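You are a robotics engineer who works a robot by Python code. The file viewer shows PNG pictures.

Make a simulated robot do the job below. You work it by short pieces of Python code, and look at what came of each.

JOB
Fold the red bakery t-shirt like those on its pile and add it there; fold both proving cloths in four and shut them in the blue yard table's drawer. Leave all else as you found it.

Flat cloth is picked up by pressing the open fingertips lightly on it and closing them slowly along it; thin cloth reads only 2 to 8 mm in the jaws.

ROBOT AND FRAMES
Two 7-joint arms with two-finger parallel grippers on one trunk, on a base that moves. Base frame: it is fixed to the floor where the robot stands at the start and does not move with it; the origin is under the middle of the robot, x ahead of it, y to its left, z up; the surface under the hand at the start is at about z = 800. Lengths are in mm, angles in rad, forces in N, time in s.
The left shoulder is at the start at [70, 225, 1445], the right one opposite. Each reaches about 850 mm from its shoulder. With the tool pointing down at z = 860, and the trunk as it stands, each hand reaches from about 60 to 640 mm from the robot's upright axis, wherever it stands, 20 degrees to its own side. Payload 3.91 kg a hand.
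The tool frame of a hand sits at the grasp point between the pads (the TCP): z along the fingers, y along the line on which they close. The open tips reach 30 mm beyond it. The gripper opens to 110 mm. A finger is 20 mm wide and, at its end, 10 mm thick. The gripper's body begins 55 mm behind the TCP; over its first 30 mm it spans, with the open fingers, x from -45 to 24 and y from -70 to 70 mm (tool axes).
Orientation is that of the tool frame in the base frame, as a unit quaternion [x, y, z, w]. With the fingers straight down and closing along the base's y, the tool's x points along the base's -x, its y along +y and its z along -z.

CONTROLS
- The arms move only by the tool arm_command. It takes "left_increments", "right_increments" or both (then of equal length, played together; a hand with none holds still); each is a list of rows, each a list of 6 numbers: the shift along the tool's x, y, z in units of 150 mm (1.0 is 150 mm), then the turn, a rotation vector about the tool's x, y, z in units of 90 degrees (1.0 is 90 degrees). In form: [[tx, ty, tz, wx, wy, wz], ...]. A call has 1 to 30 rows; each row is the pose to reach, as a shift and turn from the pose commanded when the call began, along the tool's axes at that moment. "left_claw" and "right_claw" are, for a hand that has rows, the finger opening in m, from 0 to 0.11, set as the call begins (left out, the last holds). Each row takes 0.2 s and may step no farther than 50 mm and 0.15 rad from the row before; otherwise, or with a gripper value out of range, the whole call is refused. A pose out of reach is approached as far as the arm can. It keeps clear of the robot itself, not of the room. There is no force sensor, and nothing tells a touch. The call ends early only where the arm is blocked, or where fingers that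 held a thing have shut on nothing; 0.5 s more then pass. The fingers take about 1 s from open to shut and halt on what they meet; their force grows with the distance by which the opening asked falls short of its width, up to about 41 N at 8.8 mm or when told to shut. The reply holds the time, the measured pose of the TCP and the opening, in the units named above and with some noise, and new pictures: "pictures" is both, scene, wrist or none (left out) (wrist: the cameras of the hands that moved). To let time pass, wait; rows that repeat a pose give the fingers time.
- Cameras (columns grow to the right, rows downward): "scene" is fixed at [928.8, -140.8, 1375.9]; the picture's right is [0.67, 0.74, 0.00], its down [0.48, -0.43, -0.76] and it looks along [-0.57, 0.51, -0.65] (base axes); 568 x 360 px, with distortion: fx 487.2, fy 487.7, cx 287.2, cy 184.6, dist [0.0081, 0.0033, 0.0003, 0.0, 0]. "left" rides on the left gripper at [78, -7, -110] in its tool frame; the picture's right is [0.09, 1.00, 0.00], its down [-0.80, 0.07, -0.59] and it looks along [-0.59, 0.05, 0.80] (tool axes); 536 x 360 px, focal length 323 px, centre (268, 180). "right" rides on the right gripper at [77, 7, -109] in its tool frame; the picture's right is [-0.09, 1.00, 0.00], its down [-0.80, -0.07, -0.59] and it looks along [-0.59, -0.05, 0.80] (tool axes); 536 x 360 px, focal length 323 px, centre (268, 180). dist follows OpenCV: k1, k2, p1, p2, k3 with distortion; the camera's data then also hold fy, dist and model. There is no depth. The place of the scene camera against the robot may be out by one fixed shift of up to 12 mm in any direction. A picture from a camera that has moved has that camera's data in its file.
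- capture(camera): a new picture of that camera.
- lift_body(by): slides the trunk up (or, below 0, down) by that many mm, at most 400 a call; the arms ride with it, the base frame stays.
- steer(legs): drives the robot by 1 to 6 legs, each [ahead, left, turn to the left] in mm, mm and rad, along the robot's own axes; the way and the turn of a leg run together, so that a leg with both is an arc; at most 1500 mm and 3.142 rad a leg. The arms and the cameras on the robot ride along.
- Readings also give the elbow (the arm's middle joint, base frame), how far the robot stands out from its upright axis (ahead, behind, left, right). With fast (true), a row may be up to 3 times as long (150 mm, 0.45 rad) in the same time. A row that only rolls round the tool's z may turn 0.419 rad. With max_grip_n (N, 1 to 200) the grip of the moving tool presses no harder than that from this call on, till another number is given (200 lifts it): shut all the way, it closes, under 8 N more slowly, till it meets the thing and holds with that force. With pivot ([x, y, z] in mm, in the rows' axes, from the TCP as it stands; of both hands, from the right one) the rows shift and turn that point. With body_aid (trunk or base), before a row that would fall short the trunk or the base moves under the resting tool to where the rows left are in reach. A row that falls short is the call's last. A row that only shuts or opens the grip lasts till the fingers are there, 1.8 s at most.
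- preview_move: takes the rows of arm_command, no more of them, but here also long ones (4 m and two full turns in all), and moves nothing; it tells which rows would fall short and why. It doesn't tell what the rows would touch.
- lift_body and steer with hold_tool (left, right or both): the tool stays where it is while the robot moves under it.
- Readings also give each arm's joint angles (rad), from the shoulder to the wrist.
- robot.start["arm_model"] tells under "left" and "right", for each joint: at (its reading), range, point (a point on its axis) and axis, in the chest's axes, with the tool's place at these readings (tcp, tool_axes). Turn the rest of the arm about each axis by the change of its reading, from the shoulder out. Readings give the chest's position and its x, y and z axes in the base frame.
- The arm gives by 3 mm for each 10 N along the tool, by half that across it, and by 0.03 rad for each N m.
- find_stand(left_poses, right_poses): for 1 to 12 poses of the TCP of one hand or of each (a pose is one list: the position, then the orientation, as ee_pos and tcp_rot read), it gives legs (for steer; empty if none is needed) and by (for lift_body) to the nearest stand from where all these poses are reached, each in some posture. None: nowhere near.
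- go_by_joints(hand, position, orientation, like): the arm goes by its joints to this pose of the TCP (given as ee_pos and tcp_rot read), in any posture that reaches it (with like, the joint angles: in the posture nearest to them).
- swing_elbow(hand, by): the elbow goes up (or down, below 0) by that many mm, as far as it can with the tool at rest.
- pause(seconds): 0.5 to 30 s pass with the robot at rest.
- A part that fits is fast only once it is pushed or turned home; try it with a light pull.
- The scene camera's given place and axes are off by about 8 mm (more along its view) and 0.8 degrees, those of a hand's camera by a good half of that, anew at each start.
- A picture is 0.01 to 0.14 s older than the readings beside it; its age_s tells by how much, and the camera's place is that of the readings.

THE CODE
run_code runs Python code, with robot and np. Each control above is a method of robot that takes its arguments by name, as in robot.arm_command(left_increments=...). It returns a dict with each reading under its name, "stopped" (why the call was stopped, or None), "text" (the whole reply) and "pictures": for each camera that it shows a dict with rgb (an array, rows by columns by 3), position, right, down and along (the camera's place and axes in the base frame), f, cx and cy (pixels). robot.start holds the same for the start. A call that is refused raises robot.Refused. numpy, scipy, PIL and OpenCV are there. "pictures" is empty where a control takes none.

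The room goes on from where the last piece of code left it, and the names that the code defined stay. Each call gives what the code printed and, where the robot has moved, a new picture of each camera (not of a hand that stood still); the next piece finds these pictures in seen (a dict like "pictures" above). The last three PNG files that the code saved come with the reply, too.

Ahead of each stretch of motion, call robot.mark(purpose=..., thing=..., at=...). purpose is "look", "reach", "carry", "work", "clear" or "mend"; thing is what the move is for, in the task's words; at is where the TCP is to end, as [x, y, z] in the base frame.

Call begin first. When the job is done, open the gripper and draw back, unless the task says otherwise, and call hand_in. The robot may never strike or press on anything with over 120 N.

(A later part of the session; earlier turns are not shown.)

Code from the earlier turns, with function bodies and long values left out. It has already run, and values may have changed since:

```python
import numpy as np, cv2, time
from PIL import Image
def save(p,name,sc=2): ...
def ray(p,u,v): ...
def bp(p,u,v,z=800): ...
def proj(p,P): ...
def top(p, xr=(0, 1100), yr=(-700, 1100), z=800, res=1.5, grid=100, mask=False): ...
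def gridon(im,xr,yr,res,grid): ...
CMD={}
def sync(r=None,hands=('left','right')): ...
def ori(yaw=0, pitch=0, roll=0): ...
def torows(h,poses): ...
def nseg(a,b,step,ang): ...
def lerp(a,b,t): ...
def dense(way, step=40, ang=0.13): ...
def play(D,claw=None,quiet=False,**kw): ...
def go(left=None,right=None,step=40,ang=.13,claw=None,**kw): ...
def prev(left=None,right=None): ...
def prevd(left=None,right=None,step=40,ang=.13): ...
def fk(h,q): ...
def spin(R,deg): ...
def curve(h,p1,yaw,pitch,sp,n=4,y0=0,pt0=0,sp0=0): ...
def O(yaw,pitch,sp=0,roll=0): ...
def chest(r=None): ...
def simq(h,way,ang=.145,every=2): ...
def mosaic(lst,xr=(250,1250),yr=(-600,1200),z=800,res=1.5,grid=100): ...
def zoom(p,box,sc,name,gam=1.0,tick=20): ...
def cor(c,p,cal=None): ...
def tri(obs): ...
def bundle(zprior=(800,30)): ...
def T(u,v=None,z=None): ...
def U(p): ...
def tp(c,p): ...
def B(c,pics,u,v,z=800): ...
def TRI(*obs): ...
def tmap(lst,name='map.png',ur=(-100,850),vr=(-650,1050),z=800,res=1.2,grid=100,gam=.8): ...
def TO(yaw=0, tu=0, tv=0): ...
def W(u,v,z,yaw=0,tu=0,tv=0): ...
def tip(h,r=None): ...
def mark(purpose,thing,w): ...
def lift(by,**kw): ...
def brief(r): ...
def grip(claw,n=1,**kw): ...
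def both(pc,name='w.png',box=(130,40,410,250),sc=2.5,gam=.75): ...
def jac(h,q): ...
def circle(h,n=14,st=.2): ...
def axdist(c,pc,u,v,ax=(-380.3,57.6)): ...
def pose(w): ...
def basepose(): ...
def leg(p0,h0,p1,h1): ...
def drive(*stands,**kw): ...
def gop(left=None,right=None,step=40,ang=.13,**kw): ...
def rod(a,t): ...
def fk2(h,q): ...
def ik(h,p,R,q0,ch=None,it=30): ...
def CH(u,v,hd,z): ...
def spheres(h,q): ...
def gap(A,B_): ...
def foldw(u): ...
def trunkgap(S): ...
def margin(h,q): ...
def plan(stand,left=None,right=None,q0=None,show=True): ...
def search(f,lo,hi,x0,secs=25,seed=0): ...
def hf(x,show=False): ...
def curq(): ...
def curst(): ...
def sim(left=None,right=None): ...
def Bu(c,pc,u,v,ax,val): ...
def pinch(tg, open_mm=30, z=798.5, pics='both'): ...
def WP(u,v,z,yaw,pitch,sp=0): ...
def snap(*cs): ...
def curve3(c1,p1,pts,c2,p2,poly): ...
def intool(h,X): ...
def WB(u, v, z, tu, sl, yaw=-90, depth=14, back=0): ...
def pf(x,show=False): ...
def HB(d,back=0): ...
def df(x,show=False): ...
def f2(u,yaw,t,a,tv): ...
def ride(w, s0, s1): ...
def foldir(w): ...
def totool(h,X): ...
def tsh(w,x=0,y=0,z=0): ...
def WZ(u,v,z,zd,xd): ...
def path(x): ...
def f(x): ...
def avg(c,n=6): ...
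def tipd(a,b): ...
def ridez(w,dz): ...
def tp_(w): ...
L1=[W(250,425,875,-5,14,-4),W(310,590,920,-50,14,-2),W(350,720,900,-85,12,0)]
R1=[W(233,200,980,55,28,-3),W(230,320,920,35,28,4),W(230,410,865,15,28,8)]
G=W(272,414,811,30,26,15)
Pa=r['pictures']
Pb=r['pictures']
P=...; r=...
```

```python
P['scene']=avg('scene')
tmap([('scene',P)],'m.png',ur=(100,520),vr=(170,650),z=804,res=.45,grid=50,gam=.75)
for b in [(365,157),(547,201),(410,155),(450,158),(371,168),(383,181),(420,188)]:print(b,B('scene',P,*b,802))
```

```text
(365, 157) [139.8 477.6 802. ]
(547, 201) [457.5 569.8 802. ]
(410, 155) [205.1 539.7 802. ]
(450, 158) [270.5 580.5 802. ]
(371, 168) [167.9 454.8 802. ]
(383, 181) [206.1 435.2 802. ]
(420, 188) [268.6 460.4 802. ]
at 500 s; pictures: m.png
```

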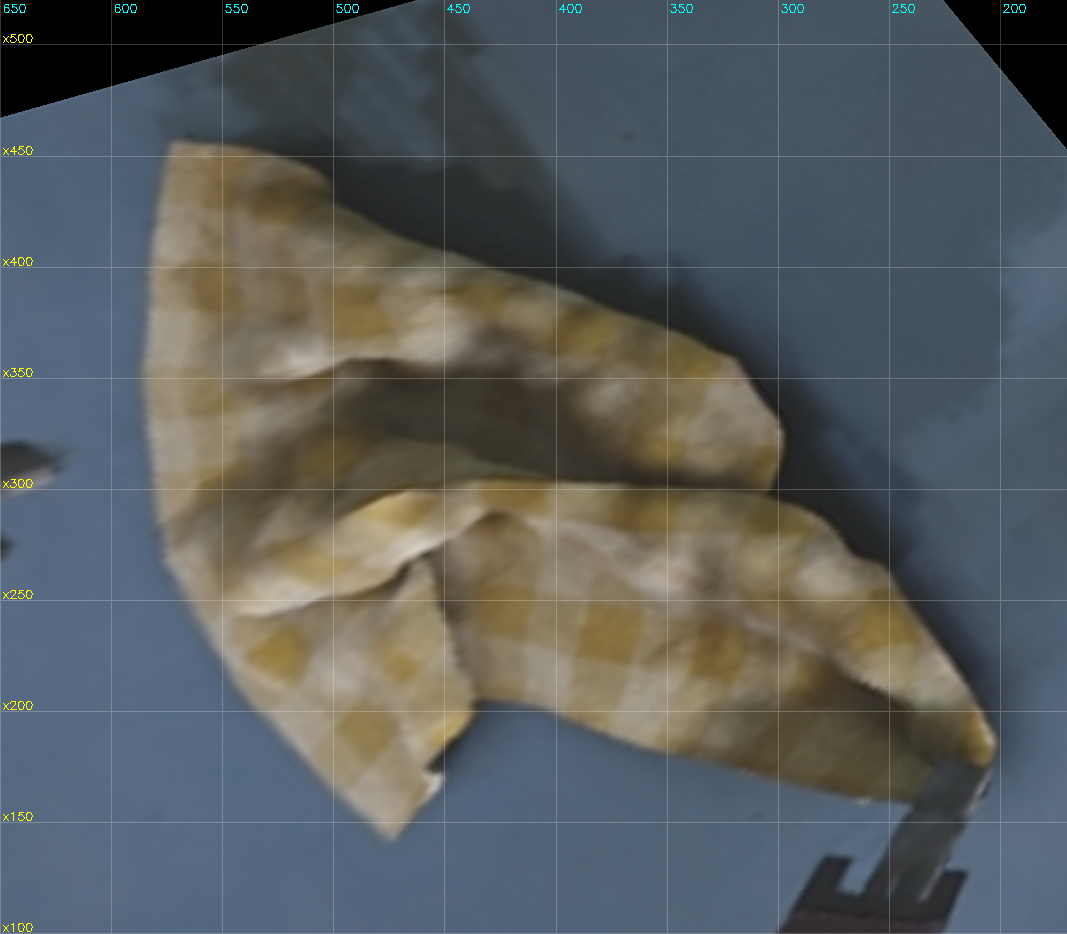

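```python
L3=[W(240,525,885,-80,2,0),W(165,482,845,-40,0,0)]
sim(left=L3+[W(165,482,799,-40,0,0)],right=[CMD['right']]*3)
mark('reach','checked proving cloth',W(165,482,799,-40,0,0))
r=gop(left=L3,step=30,pictures='both');P=r['pictures'];PY7=P
tmap([('left',P)],'m.png',ur=(100,280),vr=(390,570),z=802,res=.22,grid=20,gam=.7)
```

```text
0 l [ 1.2  0.5 -2.   1.3 -0.9 -0.2  0.1] e0.00 elb[ 150  720 1330] | r [ 0.6  1.  -1.6  1.8 -0.3 -0.5  0.7] e0.00 elb[  20 -100 1280] gap 330 trunk 89 joint 121
1 l [ 1.1  0.6 -1.8  1.6 -1.  -0.4  1. ] e0.00 elb[ 120  760 1310] | r [ 0.6  1.  -1.6  1.8 -0.3 -0.5  0.7] e0.00 elb[  20 -100 1280] gap 276 trunk 92 joint 134
2 l [ 0.9  0.6 -1.7  1.6 -1.  -0.6  1.8] e0.00 elb[  90  740 1260] | r [ 0.6  1.  -1.6  1.8 -0.3 -0.5  0.7] e0.00 elb[  20 -100 1280] gap 191 trunk 94 joint 144
3 l [ 0.8  0.5 -1.7  1.5 -0.9 -0.6  1.6] e0.00 elb[  90  730 1240] | r [ 0.6  1.  -1.6  1.8 -0.3 -0.5  0.7] e0.00 elb[  20 -100 1280] gap 189 trunk 90 joint 136
13 rows: every row is in reach
t 503.4 stopped None
  left tip [165.2 480.  844.5] cmd [165. 482. 845.] w 30.0 dR 0.003 q [ 0.86  0.56 -1.7   1.63 -1.05 -0.62  1.79] elb [  98.  744. 1254.]
  right tip [186.2 197.8 830.3] cmd [185. 200. 830.] w 1.9 dR 0.005 q [ 0.57  1.02 -1.62  1.8  -0.25 -0.5   0.71] elb [  16.  -96. 1281.]
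  base [-162.  366.] hd 1.6 chest z 1427.8
at 503 s; pictures: scene, left, m.png
```

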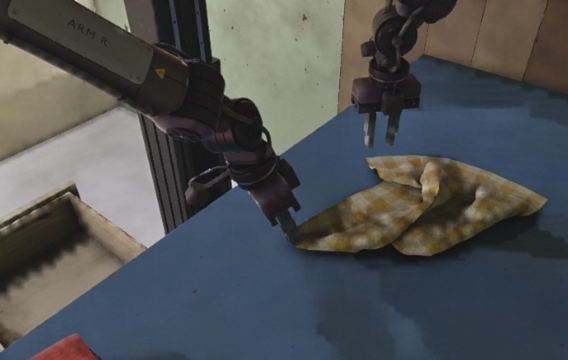

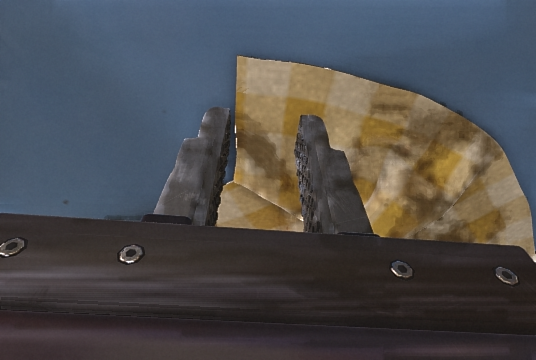

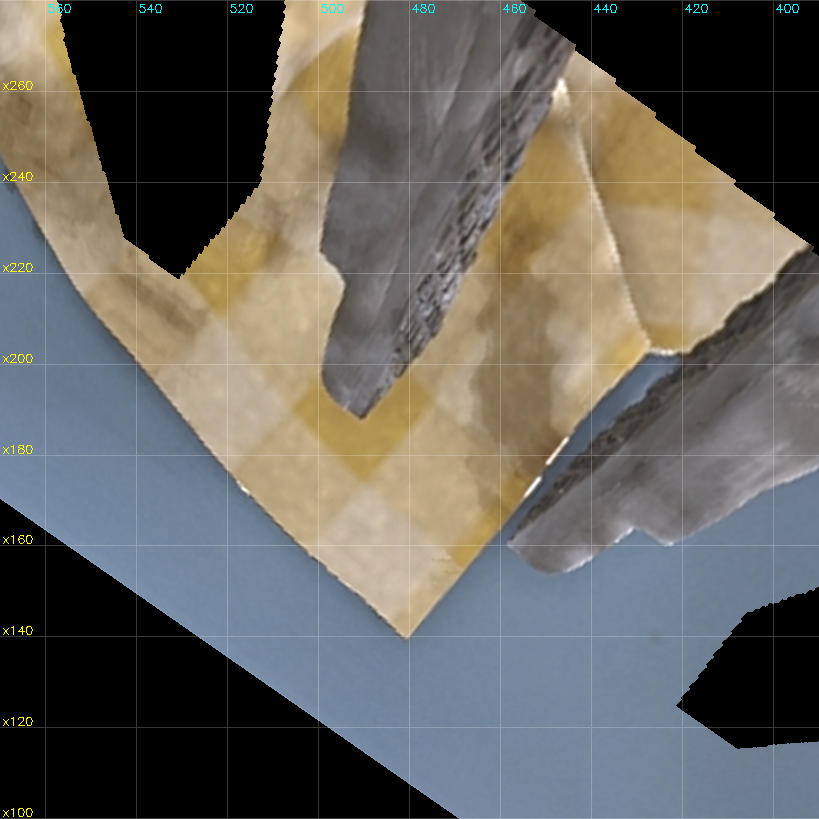

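```python
r=pinch({'left':(164,484,-40,0,0)},z=798.5,pics='wrist');P=r['pictures'];both(P)
L4=[W(215,510,930,-60,8,0),W(320,545,1080,-82,22,0),W(430,560,1200,-90,32,0)]
R4=[W(230,185,935,76,20,12),W(325,175,1082,86,30,10),W(430,170,1200,90,38,10)]
sim(left=L4,right=R4);prevd(left=L4,right=R4);print([tipd(a,b) for a,b in zip(L4,R4)])
```

```text
4 rows: every row is in reach
t 504.7 stopped None
  left tip [164.6 481.9 801.6] cmd [164.  484.  798.5] w 30.0 dR 0.004 q [ 0.81  0.51 -1.73  1.49 -0.92 -0.6   1.66] elb [  92.  731. 1238.]
  right tip [185.6 198.  830.2] cmd [185. 200. 830.] w 1.9 dR 0.006 q [ 0.57  1.02 -1.62  1.79 -0.25 -0.5   0.71] elb [  16.  -95. 1281.]
  base [-162.  366.] hd 1.6 chest z 1428.0
t 507.4 stopped None
  left tip [165.4 480.7 801.5] cmd [164.  484.  798.5] w 1.9 dR 0.004 q [ 0.8   0.51 -1.73  1.49 -0.92 -0.6   1.67] elb [  92.  731. 1238.]
  right tip [185.9 197.8 830.1] cmd [185. 200. 830.] w 1.9 dR 0.007 q [ 0.57  1.02 -1.62  1.79 -0.25 -0.5   0.71] elb [  16.  -95. 1280.]
  base [-162.  366.] hd 1.6 chest z 1427.8
0 l [ 0.8  0.5 -1.7  1.5 -0.9 -0.6  1.6] e0.00 elb[  90  730 1240] | r [ 0.6  1.  -1.6  1.8 -0.3 -0.5  0.7] e0.00 elb[  20 -100 1280] gap 191 trunk 90 joint 137
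1 l [ 1.1  0.7 -1.7  1.8 -1.1 -0.6  1.5] e0.00 elb[ 100  780 1310] | r [ 0.8  1.2 -1.5  2.  -0.5 -0.6  0.7] e0.00 elb[  20 -120 1330] gap 209 trunk 96 joint 96
2 l [ 1.4  0.9 -1.6  2.  -1.3 -0.5  1.2] e0.00 elb[ 100  810 1390] | r [ 1.1  1.2 -1.3  2.1 -0.9 -0.6  0.8] e0.00 elb[  30 -130 1370] gap 269 trunk 109 joint 74
3 l [ 1.6  0.8 -1.5  1.8 -1.3 -0.4  0.9] e0.00 elb[ 110  800 1430] | r [ 1.3  1.1 -1.2  1.9 -1.1 -0.5  0.7] e0.00 elb[  80 -110 1390] gap 306 trunk 111 joint 84
13 rows: every row is in reach
[325, 370, 390]
at 507 s; pictures: scene, left, w.png
```

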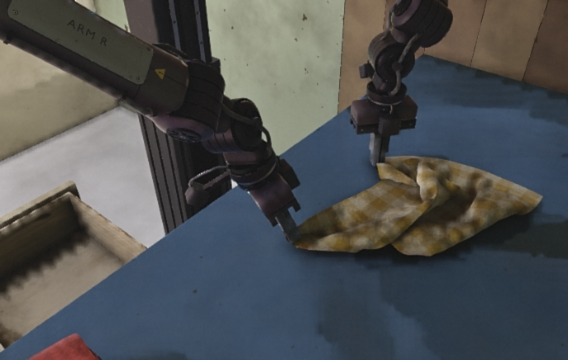

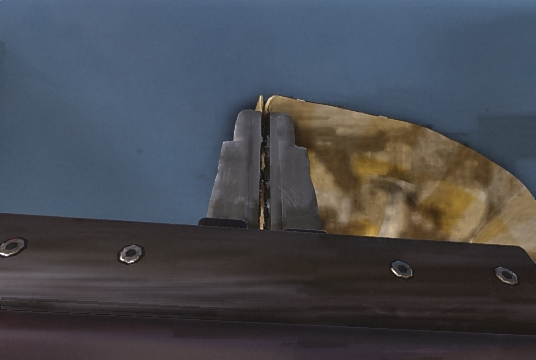

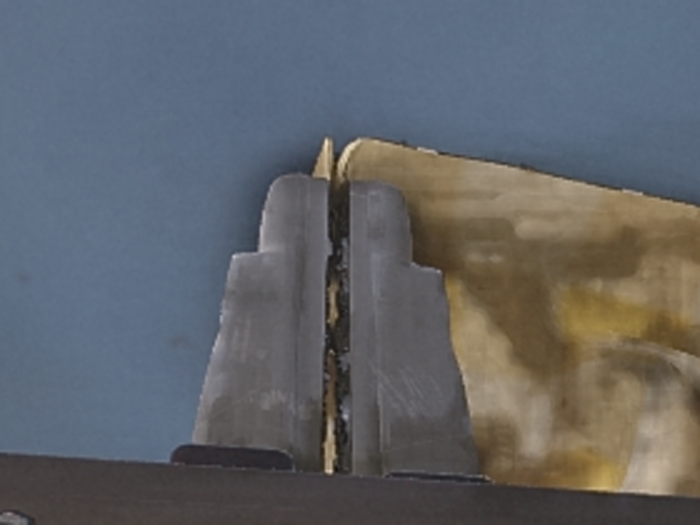

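```python
L4[-1]=W(430,553,1205,-90,32,0);R4[-1]=W(430,173,1205,90,38,10)
mark('work','checked proving cloth',L4[-1])
r=gop(left=L4,right=R4,step=35,max_grip_n=200,pictures='both');time.sleep(1.5);P=snap();PY8=P
zoom(P['scene'],(330,0,568,340),3,'s.png',gam=.7,tick=20)
```

```text
16 rows: every row is in reach
t 511.6 stopped None
  left tip [ 431.5  551.2 1203.4] cmd [ 430.  553. 1205.] w 1.6 dR 0.002 q [ 1.7   0.78 -1.61  1.82 -1.28 -0.38  0.96] elb [ 123.  799. 1456.]
  right tip [ 431.4  171.9 1203.7] cmd [ 430.  173. 1205.] w 1.9 dR 0.004 q [ 1.31  1.08 -1.22  1.97 -1.13 -0.45  0.75] elb [  76. -106. 1395.]
  base [-162.  366.] hd 1.6 chest z 1428.8
at 513 s; pictures: scene, right, left, s.png
```

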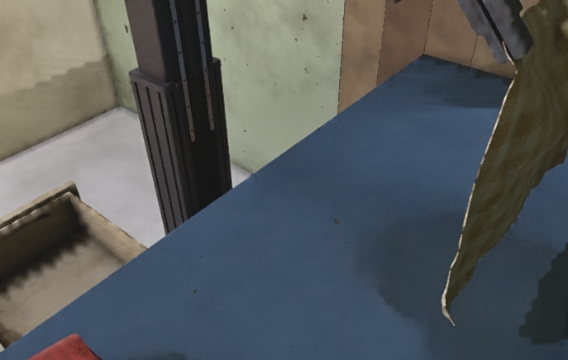

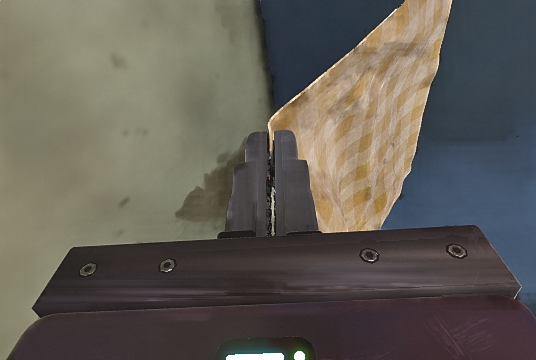

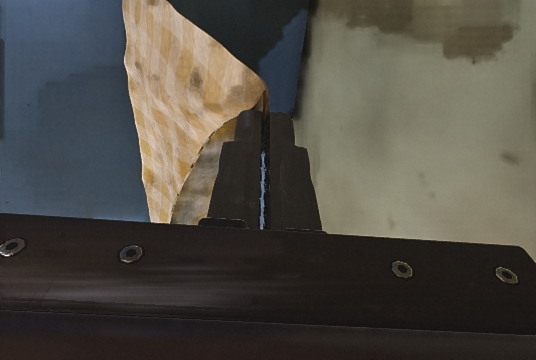

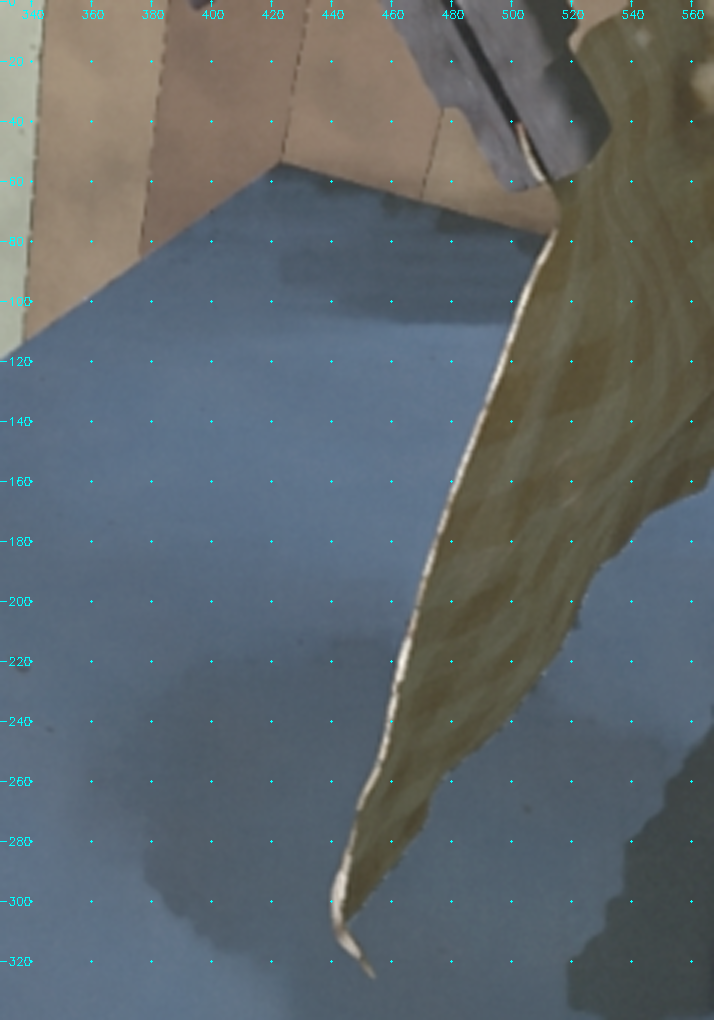

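```python
print([Bu('scene',P,454,325,1,v) for v in (140,155,170)])
vl,vr=562,162
path=[(410,1150,32),(350,1085,28),(110,872,4),(45,835,-2)]
L5=[W(u,vl,z,-90,t,0) for u,z,t in path];R5=[W(u,vr,z,90,t+4,12) for u,z,t in path]
_,wm=sim(left=L5,right=R5)
if wm>0:
    mark('work','checked proving cloth',L5[-1])
    r=gop(left=L5,right=R5,step=28,pictures='both');P=r['pictures'];P['scene']=avg('scene');PY9=P
    tmap([('scene',P)],'m.png',ur=(0,450),vr=(100,640),z=802,res=.5,grid=50,gam=.75)
```

```text
[array([456.5, 140. , 914.9]), array([454. , 155. , 895.6]), array([451.5, 170. , 876.3])]
0 l [ 1.7  0.8 -1.6  1.8 -1.3 -0.4  0.9] e0.00 elb[ 120  790 1460] | r [ 1.3  1.  -1.2  1.9 -1.1 -0.5  0.7] e0.00 elb[  80 -100 1390] gap 309 trunk 110 joint 115
1 l [ 1.6  0.8 -1.7  1.9 -1.1 -0.5  0.9] e0.00 elb[ 110  810 1430] | r [ 1.2  1.1 -1.3  2.  -1.  -0.4  0.6] e0.00 elb[  50 -120 1380] gap 333 trunk 114 joint 108
2 l [ 1.5  0.9 -1.7  2.  -1.1 -0.5  0.9] e0.00 elb[  90  820 1410] | r [ 1.1  1.2 -1.3  2.1 -0.8 -0.5  0.6] e0.00 elb[  30 -130 1370] gap 333 trunk 116 joint 87
3 l [ 1.1  0.9 -2.   2.  -0.8 -0.7  0.9] e0.00 elb[  70  810 1320] | r [ 0.6  1.2 -1.7  2.  -0.4 -0.5  0.4] e0.00 elb[ -10 -130 1330] gap 334 trunk 116 joint 74
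4 l [ 1.   0.8 -2.1  1.9 -0.7 -0.7  0.9] e0.00 elb[  60  810 1300] | r [ 0.5  1.2 -1.7  2.  -0.4 -0.5  0.4] e0.00 elb[ -10 -120 1310] gap 335 trunk 114 joint 102
22 rows: every row is in reach
t 518.5 stopped None
  left tip [ 45.7 561.  834.1] cmd [ 45. 562. 835.] w 1.6 dR 0.006 q [ 0.94  0.83 -2.09  1.92 -0.72 -0.67  0.87] elb [  66.  809. 1294.]
  right tip [ 45.2 161.5 834.9] cmd [ 45. 162. 835.] w 1.9 dR 0.006 q [ 0.52  1.18 -1.74  1.97 -0.35 -0.52  0.35] elb [ -15. -122. 1312.]
  base [-162.  366.] hd 1.6 chest z 1428.7
at 519 s; pictures: scene, right, left, m.png
```

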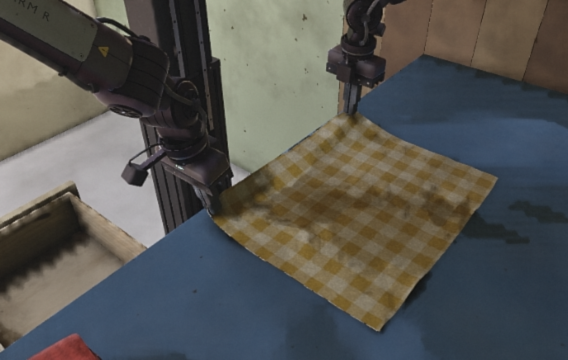

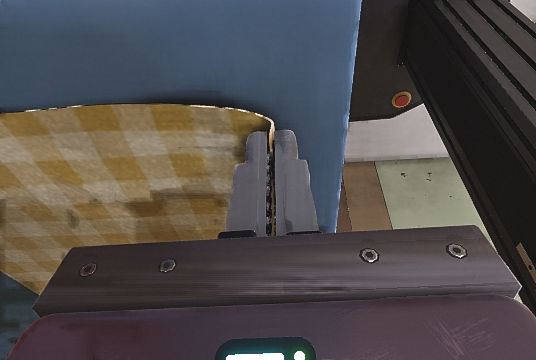

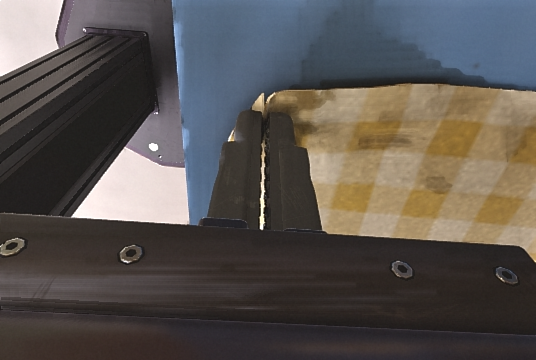

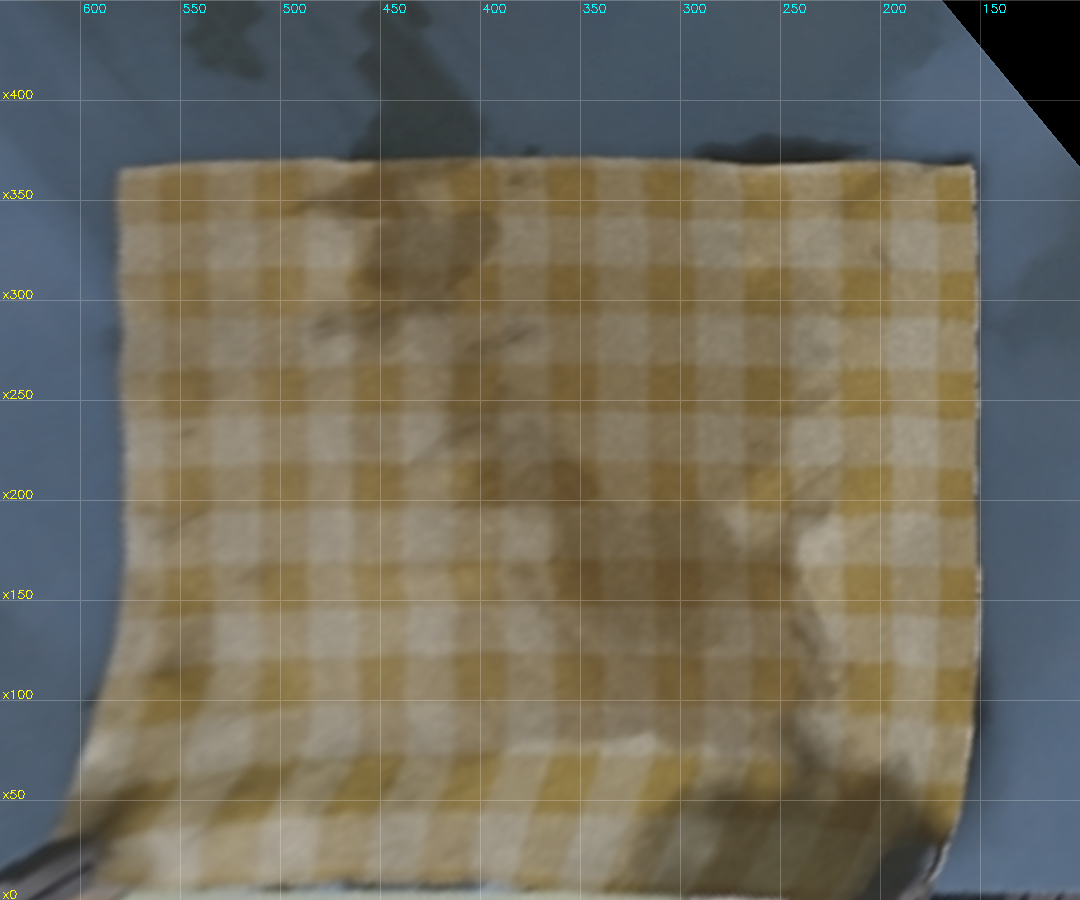

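```python
vl,vr=563,164
path=[(68,885,-2),(130,925,0),(200,934,2),(280,895,0),(330,840,-5),(341,816,-7)]
L6=[W(u,vl,z,-90,t,0) for u,z,t in path];R6=[W(u+3,vr,z,90,t,12) for u,z,t in path]
_,wm=sim(left=L6,right=R6)
mark('work','checked proving cloth',L6[-1])
r=gop(left=L6,right=R6,step=26,pictures='both');P=r['pictures'];P['scene']=avg('scene');PY10=P
tmap([('scene',P)],'m.png',ur=(100,450),vr=(100,640),z=804,res=.5,grid=50,gam=.75);both(P,box=(100,20,440,240),sc=2)
```

```text
0 l [ 1.   0.8 -2.1  1.9 -0.7 -0.7  0.9] e0.00 elb[  60  810 1300] | r [ 0.5  1.2 -1.7  2.  -0.4 -0.5  0.4] e0.00 elb[ -20 -120 1310] gap 335 trunk 114 joint 109
1 l [ 1.1  0.9 -2.   2.  -0.9 -0.6  1. ] e0.00 elb[  60  820 1320] | r [ 0.7  1.2 -1.6  2.1 -0.7 -0.5  0.6] e0.00 elb[ -10 -130 1330] gap 333 trunk 118 joint 90
2 l [ 1.2  0.9 -1.9  2.  -1.  -0.5  1. ] e0.00 elb[  70  820 1350] | r [ 0.8  1.2 -1.5  2.1 -0.9 -0.4  0.7] e0.00 elb[  10 -130 1340] gap 333 trunk 118 joint 89
3 l [ 1.2  0.8 -1.9  1.9 -1.1 -0.4  1. ] e0.00 elb[  90  800 1350] | r [ 0.9  1.1 -1.5  1.9 -1.  -0.3  0.7] e0.00 elb[  40 -110 1330] gap 334 trunk 113 joint 120
4 l [ 1.2  0.6 -1.9  1.5 -1.  -0.2  0.8] e0.00 elb[ 130  760 1340] | r [ 0.9  0.9 -1.5  1.5 -1.  -0.2  0.5] e0.00 elb[  90  -70 1300] gap 333 trunk 99 joint 151
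5 l [ 1.1  0.3 -1.9  0.9 -1.   0.   0.6] e0.00 elb[ 150  680 1300] | r [ 1.   0.5 -1.5  0.9 -1.  -0.   0.3] e0.00 elb[ 130   10 1280] gap 333 trunk 76 joint 65
6 l [ 1.1  0.2 -2.   0.6 -1.   0.2  0.5] e0.00 elb[ 160  630 1280] | r [ 1.   0.4 -1.6  0.6 -1.   0.1  0.2] e0.00 elb[ 150   60 1270] gap 333 trunk 61 joint 15
18 rows: every row is in reach
t 523.6 stopped None
  left tip [341.9 561.9 815.6] cmd [341. 563. 816.] w 1.6 dR 0.004 q [ 1.09  0.22 -1.93  0.68 -1.01  0.09  0.53] elb [ 160.  649. 1284.]
  right tip [344.7 163.6 815.5] cmd [344. 164. 816.] w 1.9 dR 0.004 q [ 0.96  0.44 -1.58  0.72 -1.03  0.08  0.27] elb [ 147.   43. 1268.]
  base [-162.  366.] hd 1.6 chest z 1428.4
at 524 s; pictures: scene, right, left, m.png, w.png
```

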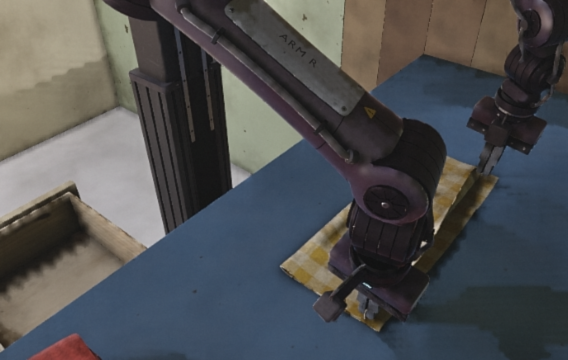

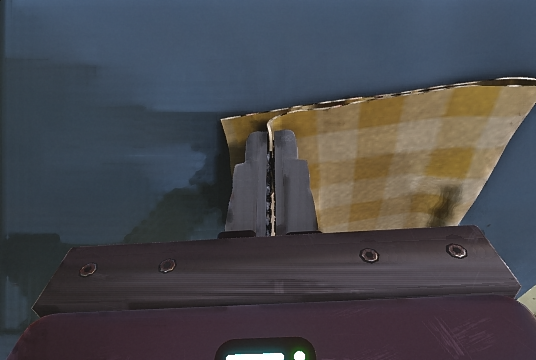

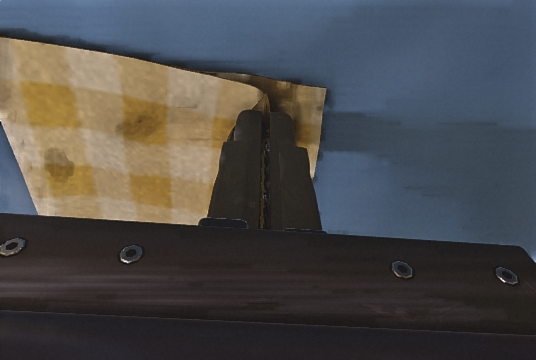

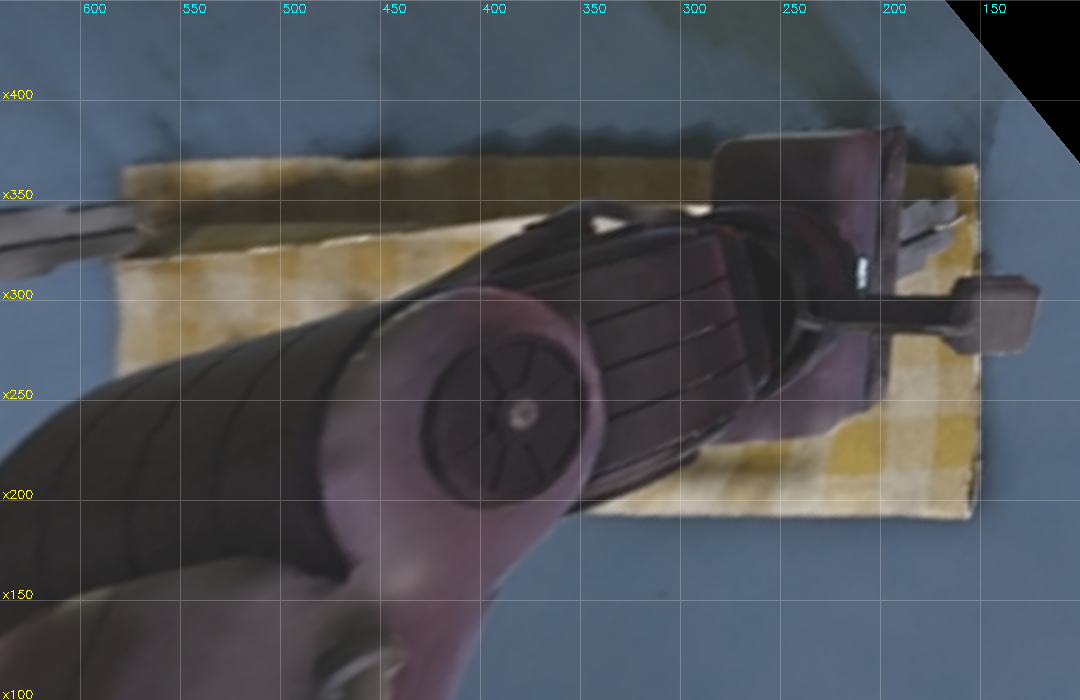

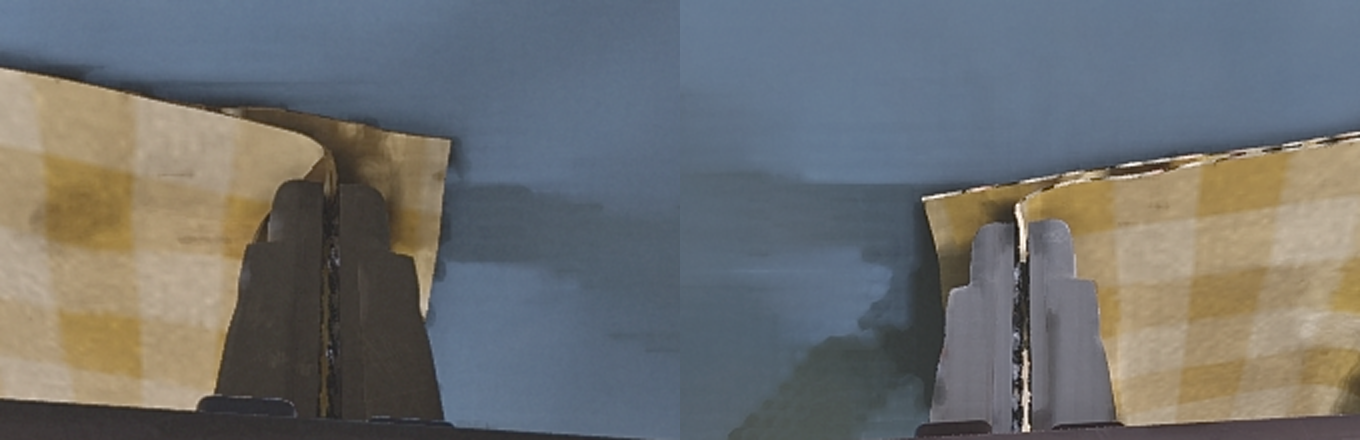

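```python
L7=[W(372,563,818,-90,2,0),W(385,555,865,-100,8,-2),W(380,450,880,-145,4,-4),W(359,366,845,-180,-1,-2)]
R7=[W(375,164,818,90,2,12),W(375,170,865,85,10,12),W(260,260,885,45,18,6),W(207,366,848,0,22,0)]
_,wm=sim(left=L7+[W(359,366,800,-180,-2,0)],right=R7+[W(207,366,802,0,22,0)])
prevd(left=L7+[W(359,366,800,-180,-2,0)],right=R7+[W(207,366,802,0,22,0)]);
```

```text
0 l [ 1.1  0.2 -2.   0.6 -1.   0.2  0.5] e0.00 elb[ 160  630 1280] | r [ 1.   0.4 -1.6  0.6 -1.   0.1  0.2] e0.00 elb[ 150   60 1270] gap 333 trunk 61 joint 16
1 l [ 1.1  0.3 -1.9  0.7 -0.9  0.   0.5] e0.00 elb[ 150  660 1290] | r [ 0.9  0.5 -1.6  0.8 -0.9  0.   0.3] e0.00 elb[ 140   30 1270] gap 333 trunk 69 joint 39
2 l [ 1.2  0.4 -1.9  1.  -0.8 -0.1  0.5] e0.00 elb[ 150  700 1320] | r [ 0.9  0.7 -1.5  1.2 -0.8 -0.2  0.4] e0.00 elb[ 110  -30 1280] gap 324 trunk 83 joint 88
3 l [ 1.3  0.1 -2.1  0.9 -0.8  0.1 -0.1] e0.00 elb[ 180  620 1340] | r [ 0.6  0.7 -1.4  1.7 -0.7 -0.8  1.3] e0.00 elb[  60  -40 1240] gap 167 trunk 60 joint 74
4 l [ 1.2 -0.3 -2.4  0.5 -0.8  0.4 -0.5] e0.00 elb[ 160  500 1300] | r [ 0.4  0.4 -1.4  1.6 -0.3 -1.2  1.7] e0.00 elb[  40   40 1170] gap 105 trunk 23 joint 4
5 l [ 1.1 -0.3 -2.6  0.4 -0.7  0.5 -0.4] e0.08 elb[ 140  500 1280] | r [ 0.5  0.4 -1.5  1.4 -0.2 -1.1  1.7] e0.00 elb[  40   60 1170] gap 92 trunk 21 joint -2
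19 rows: left hand would fall short: row 18, 19 (row 18: the arm would meet the robot's body; short by 11.0 mm and 0.017 rad; the last pose is in reach with the trunk moved by -100.0 mm; with body_aid the robot looks for a place from which the rows are in reach)
at 524 s; pictures: scene
```

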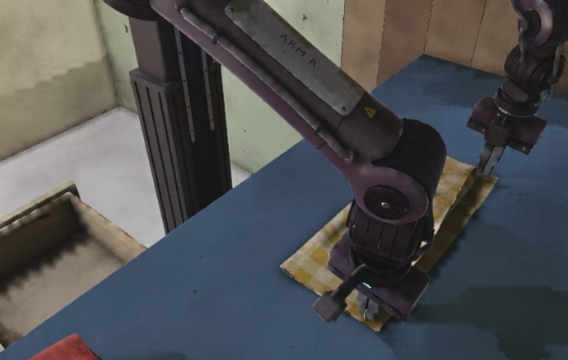

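```python
L7=[W(372,563,818,-90,2,0),W(385,555,870,-100,8,-2),W(378,450,935,-145,4,-4),W(359,366,950,-180,-1,-2)]
R7=[W(375,164,818,90,2,12),W(370,172,870,85,10,12),W(260,260,935,45,18,6),W(204,366,953,0,22,0)]
mark('reach','checked proving cloth',W(359,366,800,-180,-2,0))
grip({'left':.032,'right':.032},quiet=True)
r=gop(left=L7,right=R7,step=[16,28,35,35],claw={'left':.038,'right':.038},quiet=True)
r=lift(-105);brief(r);P=snap();P['scene']=avg('scene');PY11=P
tmap([('scene',P)],'m.png',ur=(130,420),vr=(110,620),z=804,res=.45,grid=50,gam=.75);both(P,box=(100,0,440,240),sc=2)
```

```text
17 rows: every row is in reach
t 530.7 stopped None
  left tip [358.4 364.8 845.7] cmd [358.4 364.8 845.7] w 37.8 dR 0.000 q [ 1.49 -0.07 -2.18  1.03 -0.97  0.25 -0.4 ] elb [ 199.  566. 1287.]
  right tip [203.  365.8 848.7] cmd [203.  365.8 848.7] w 37.8 dR 0.000 q [ 0.35  0.3  -1.    1.83 -1.44 -1.44  2.49] elb [  26.   75. 1053.]
  base [-162.  366.] hd 1.6 chest z 1323.2
at 531 s; pictures: scene, right, left, m.png, w.png
```

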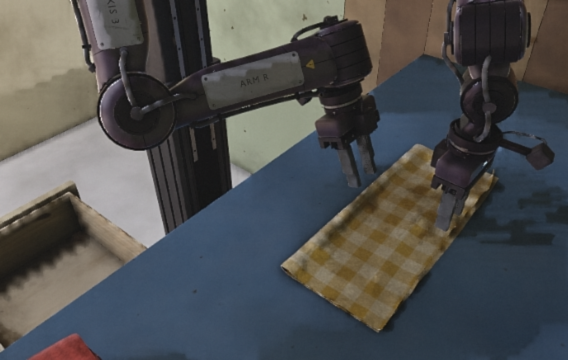

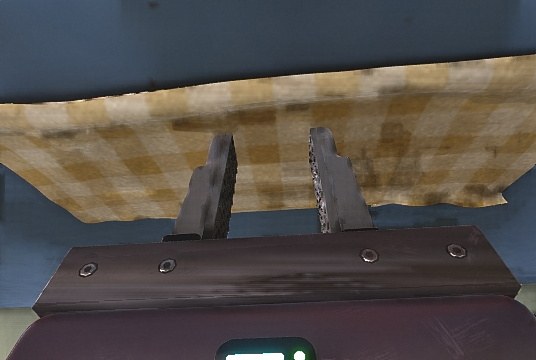

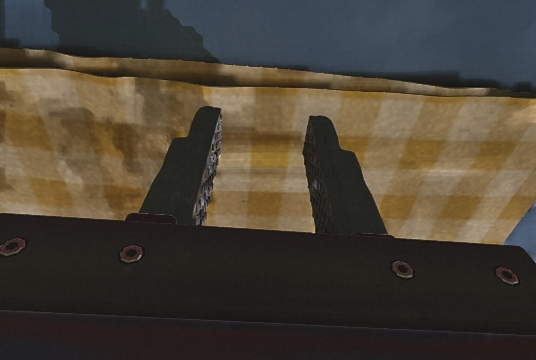

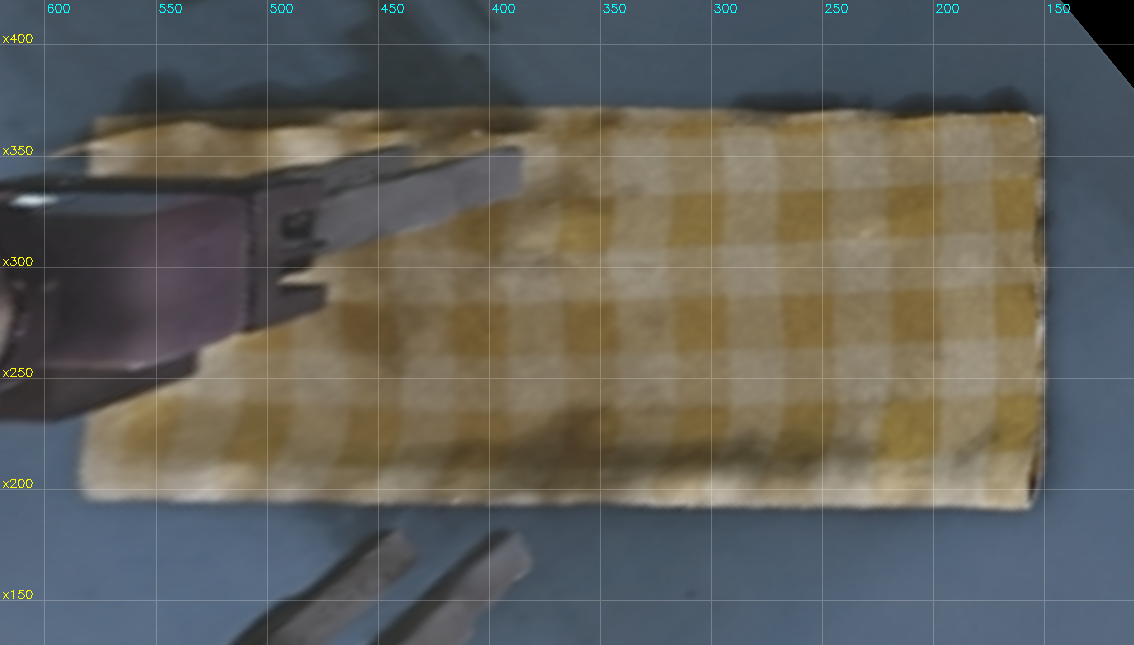

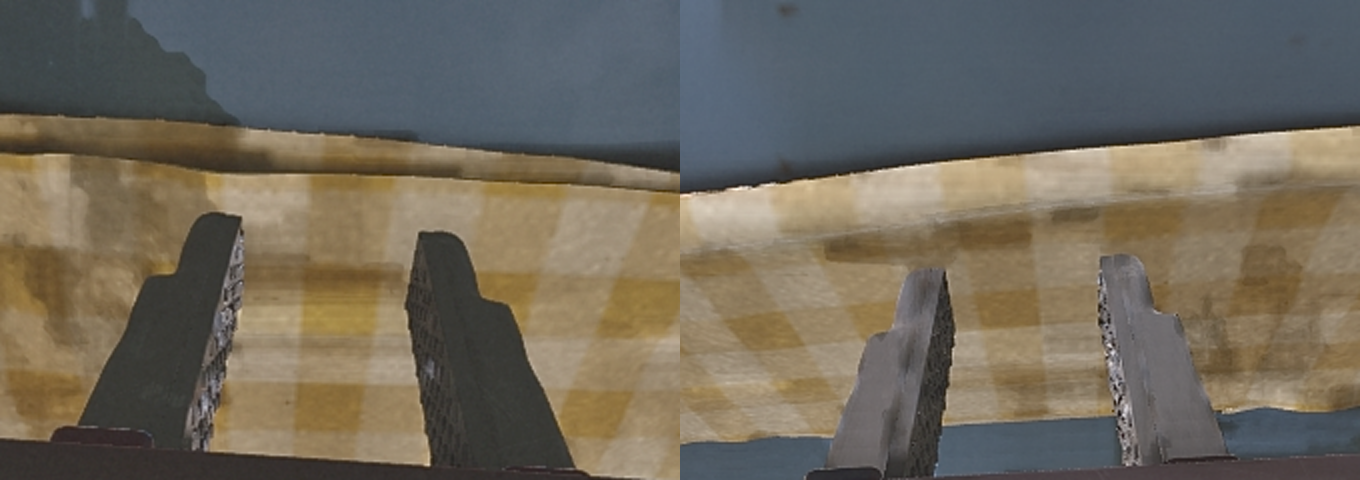

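```python
for b in [(230,64),(270,67),(310,70)]:print('bottom',B('left',P,*b,802))
for b in [(230,86),(270,87),(310,88)]:print('top',B('left',P,*b,805))
print('fold',B('right',P,260,77,807), B('right',P,290,74,807))
L8=[W(358,364,799,-180,-2,0),W(354,365,880,-180,0,-2),W(345,366,935,-180,3,-5)]
R8=[W(208,365,801.5,0,18,0),W(204,366,882,0,22,0),W(195,367,937,0,25,0)]
q2,_=sim(left=L8,right=R8);prevd(left=L8,right=R8)
s0=curst()[:3];sD=(-108,392,-90)
wl,wr=ridez(L8[-1],-50),ridez(R8[-1],-50);print(tp_(wl),tp_(wr))
LD=[wl,W(-30,-115,880,-270,0,-2),W(-60,-115,830,-270,-4,-2),W(-190,-115,705,-270,-10,0),W(-228,-115,678,-270,-12,0)]
RD=[wr,W(-30,35,882,-90,3,-24),W(-60,35,832,-90,0,-22),W(-190,35,707,-90,-3,-16),W(-228,35,680,-90,-6,-14)]
plan((*sD,1273),LD,RD,q2);
```

```text
bottom [373.1 384.  802. ]
bottom [373.3 362.4 802. ]
bottom [373.4 340.3 802. ]
top [362.1 383.6 805. ]
top [363.3 361.5 805. ]
top [364.4 339.2 805. ]
fold [192.  361.2 807. ] [191.6 378.3 807. ]
0 l [ 1.5 -0.1 -2.2  1.  -1.   0.3 -0.4] e0.00 elb[ 190  560 1290] | r [ 0.4  0.3 -1.   1.8 -1.4 -1.4  2.5] e0.00 elb[  30   70 1060] gap 101 trunk 42 joint 47
1 l [ 1.3 -0.2 -2.3  0.8 -0.9  0.3 -0.5] e0.00 elb[ 180  530 1250] | r [ 0.6  0.4 -1.3  1.7 -1.1 -1.2  2.4] e0.00 elb[  70   60 1080] gap 80 trunk 31 joint 30
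2 l [ 1.6 -0.  -2.1  1.1 -1.   0.2 -0.4] e0.00 elb[ 200  580 1310] | r [ 0.1  0.1 -0.7  1.9 -1.5 -1.7  2.1] e0.00 elb[ -50  120 1030] gap 82 trunk 41 joint 45
3 l [ 1.7  0.1 -2.1  1.4 -1.   0.2 -0.3] e0.00 elb[ 200  620 1340] | r [-0.1 -0.1 -0.5  2.  -1.5 -1.9  1.9] e0.00 elb[-100  170 1020] gap 104 trunk 34 joint 22
7 rows: every row is in reach
[-122. -115.  885.] [-117.   35.  887.]
0 l [ 1.7  0.1 -2.1  1.4 -1.   0.2 -0.3] e0.00 elb[ 130   30 1290] | r [-0.1 -0.1 -0.5  2.  -1.5 -1.9  1.9] e0.00 elb[-300  340  970] gap 104 trunk 34 joint 22
1 l [ 1.7  0.3 -2.1  1.5 -1.1  0.1 -0.4] e0.00 elb[ 180   30 1310] | r [ 0.1 -0.2 -0.7  1.8 -1.4 -1.9  2.1] e0.00 elb[-270  290  980] gap 104 trunk 16 joint 21
2 l [ 1.6  0.2 -2.1  1.4 -0.9  0.1 -0.4] e0.00 elb[ 170   30 1270] | r [ 0.2 -0.  -0.8  1.7 -1.5 -1.7  2.2] e0.00 elb[-320  260  980] gap 99 trunk 45 joint 54
3 l [ 1.2 -0.3 -2.2  0.6 -0.8  0.3 -0.5] e0.00 elb[  20   70 1160] | r [ 0.6  0.6 -1.4  1.7 -0.9 -1.1  2.3] e0.00 elb[-480  170 1060] gap 92 trunk 25 joint 21
4 l [ 1.1 -0.4 -2.5  0.4 -0.6  0.5 -0.2] e0.03 elb[ -10   90 1140] | r [ 0.6  0.6 -1.5  1.6 -0.8 -1.   2.2] e0.00 elb[-490  170 1060] gap 77 trunk 12 joint -4
at 531 s; pictures: scene
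```

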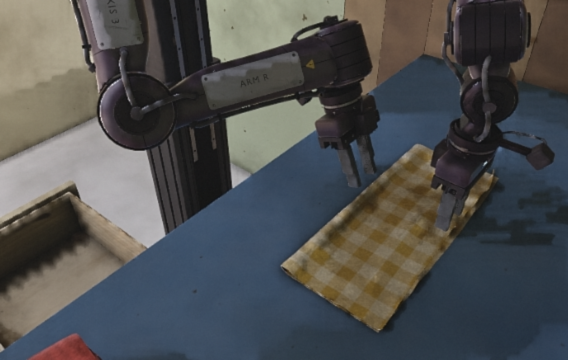

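```python
mark('reach','checked proving cloth',L8[0])
r=gop(left=[W(360.5,364.5,811,-180,-2,0),W(360.5,364.5,799.3,-180,-2,0)],right=[W(208,365,814,0,18,0),W(208.5,365,801.5,0,18,0)],step=[25,6])
r=grip({'left':0,'right':0},max_grip_n=7.5,pictures='both');P=r['pictures'];both(P)
```

```text
5 rows: every row is in reach
t 532.1 stopped None
  left tip [361.3 364.2 802.4] cmd [360.5 364.5 799.3] w 37.8 dR 0.005 q [ 1.32 -0.17 -2.15  0.75 -1.03  0.22 -0.55] elb [ 185.  537. 1241.]
  right tip [209.6 364.9 804.6] cmd [208.5 365.  801.5] w 37.8 dR 0.010 q [ 0.49  0.39 -1.22  1.72 -1.08 -1.25  2.32] elb [  57.   54. 1076.]
  base [-162.  366.] hd 1.6 chest z 1324.5
t 536.0 stopped None
  left tip [361.5 364.4 802.4] cmd [360.5 364.5 799.3] w 3.2 dR 0.003 q [ 1.32 -0.17 -2.15  0.75 -1.03  0.22 -0.56] elb [ 185.  537. 1241.]
  right tip [210.  365.6 804.7] cmd [208.5 365.  801.5] w 4.3 dR 0.012 q [ 0.49  0.39 -1.22  1.72 -1.07 -1.24  2.31] elb [  58.   52. 1077.]
  base [-162.  366.] hd 1.6 chest z 1324.1
at 536 s; pictures: scene, right, left, w.png
```

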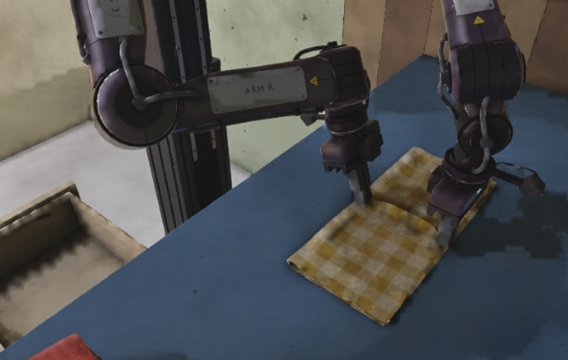

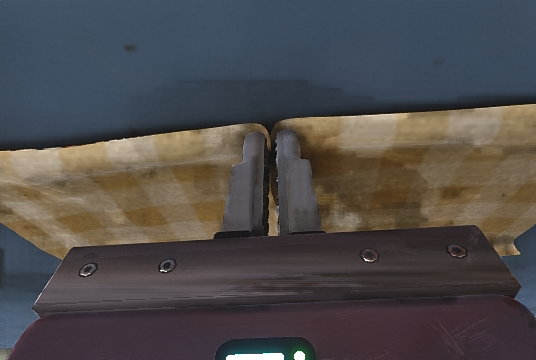

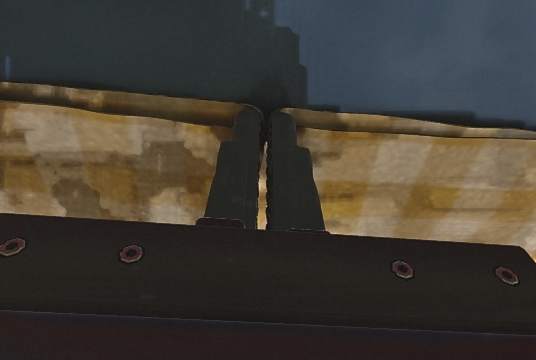

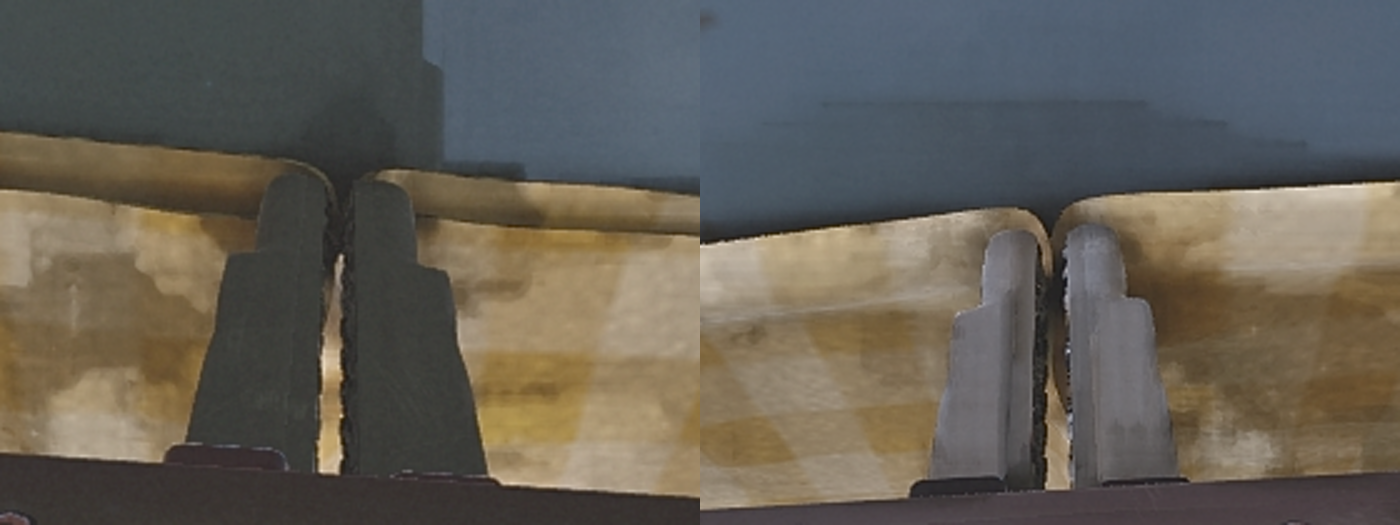

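```python
L8=[W(355,365,880,-180,0,-2),W(340,366,940,-180,3,-5)]
R8=[W(203,366,882,0,23,0),W(188,367,942,0,27,0)]
mark('work','checked proving cloth',(L8[-1][0]+np.array([0,0,116.]),None))
r=gop(left=L8,right=R8,step=[15,25],max_grip_n=200,quiet=True)
r=lift(116);brief(r);P=snap()
zoom(P['scene'],(280,20,520,260),4,'s.png',gam=.75)
```

```text
9 rows: every row is in reach
t 540.9 stopped None
  left tip [ 340.6  365.5 1053.4] cmd [ 340.6  365.5 1053.4] w 2.4 dR 0.000 q [ 1.61  0.16 -1.93  1.41 -1.12  0.07 -0.33] elb [ 200.  633. 1444.]
  right tip [ 189.3  366.6 1057. ] cmd [ 189.3  366.6 1057. ] w 4.3 dR 0.000 q [-0.04  0.15 -0.7   2.15 -1.17 -1.82  1.87] elb [ -80.  114. 1141.]
  base [-162.  366.] hd 1.6 chest z 1439.7
at 541 s; pictures: scene, right, left, s.png
```

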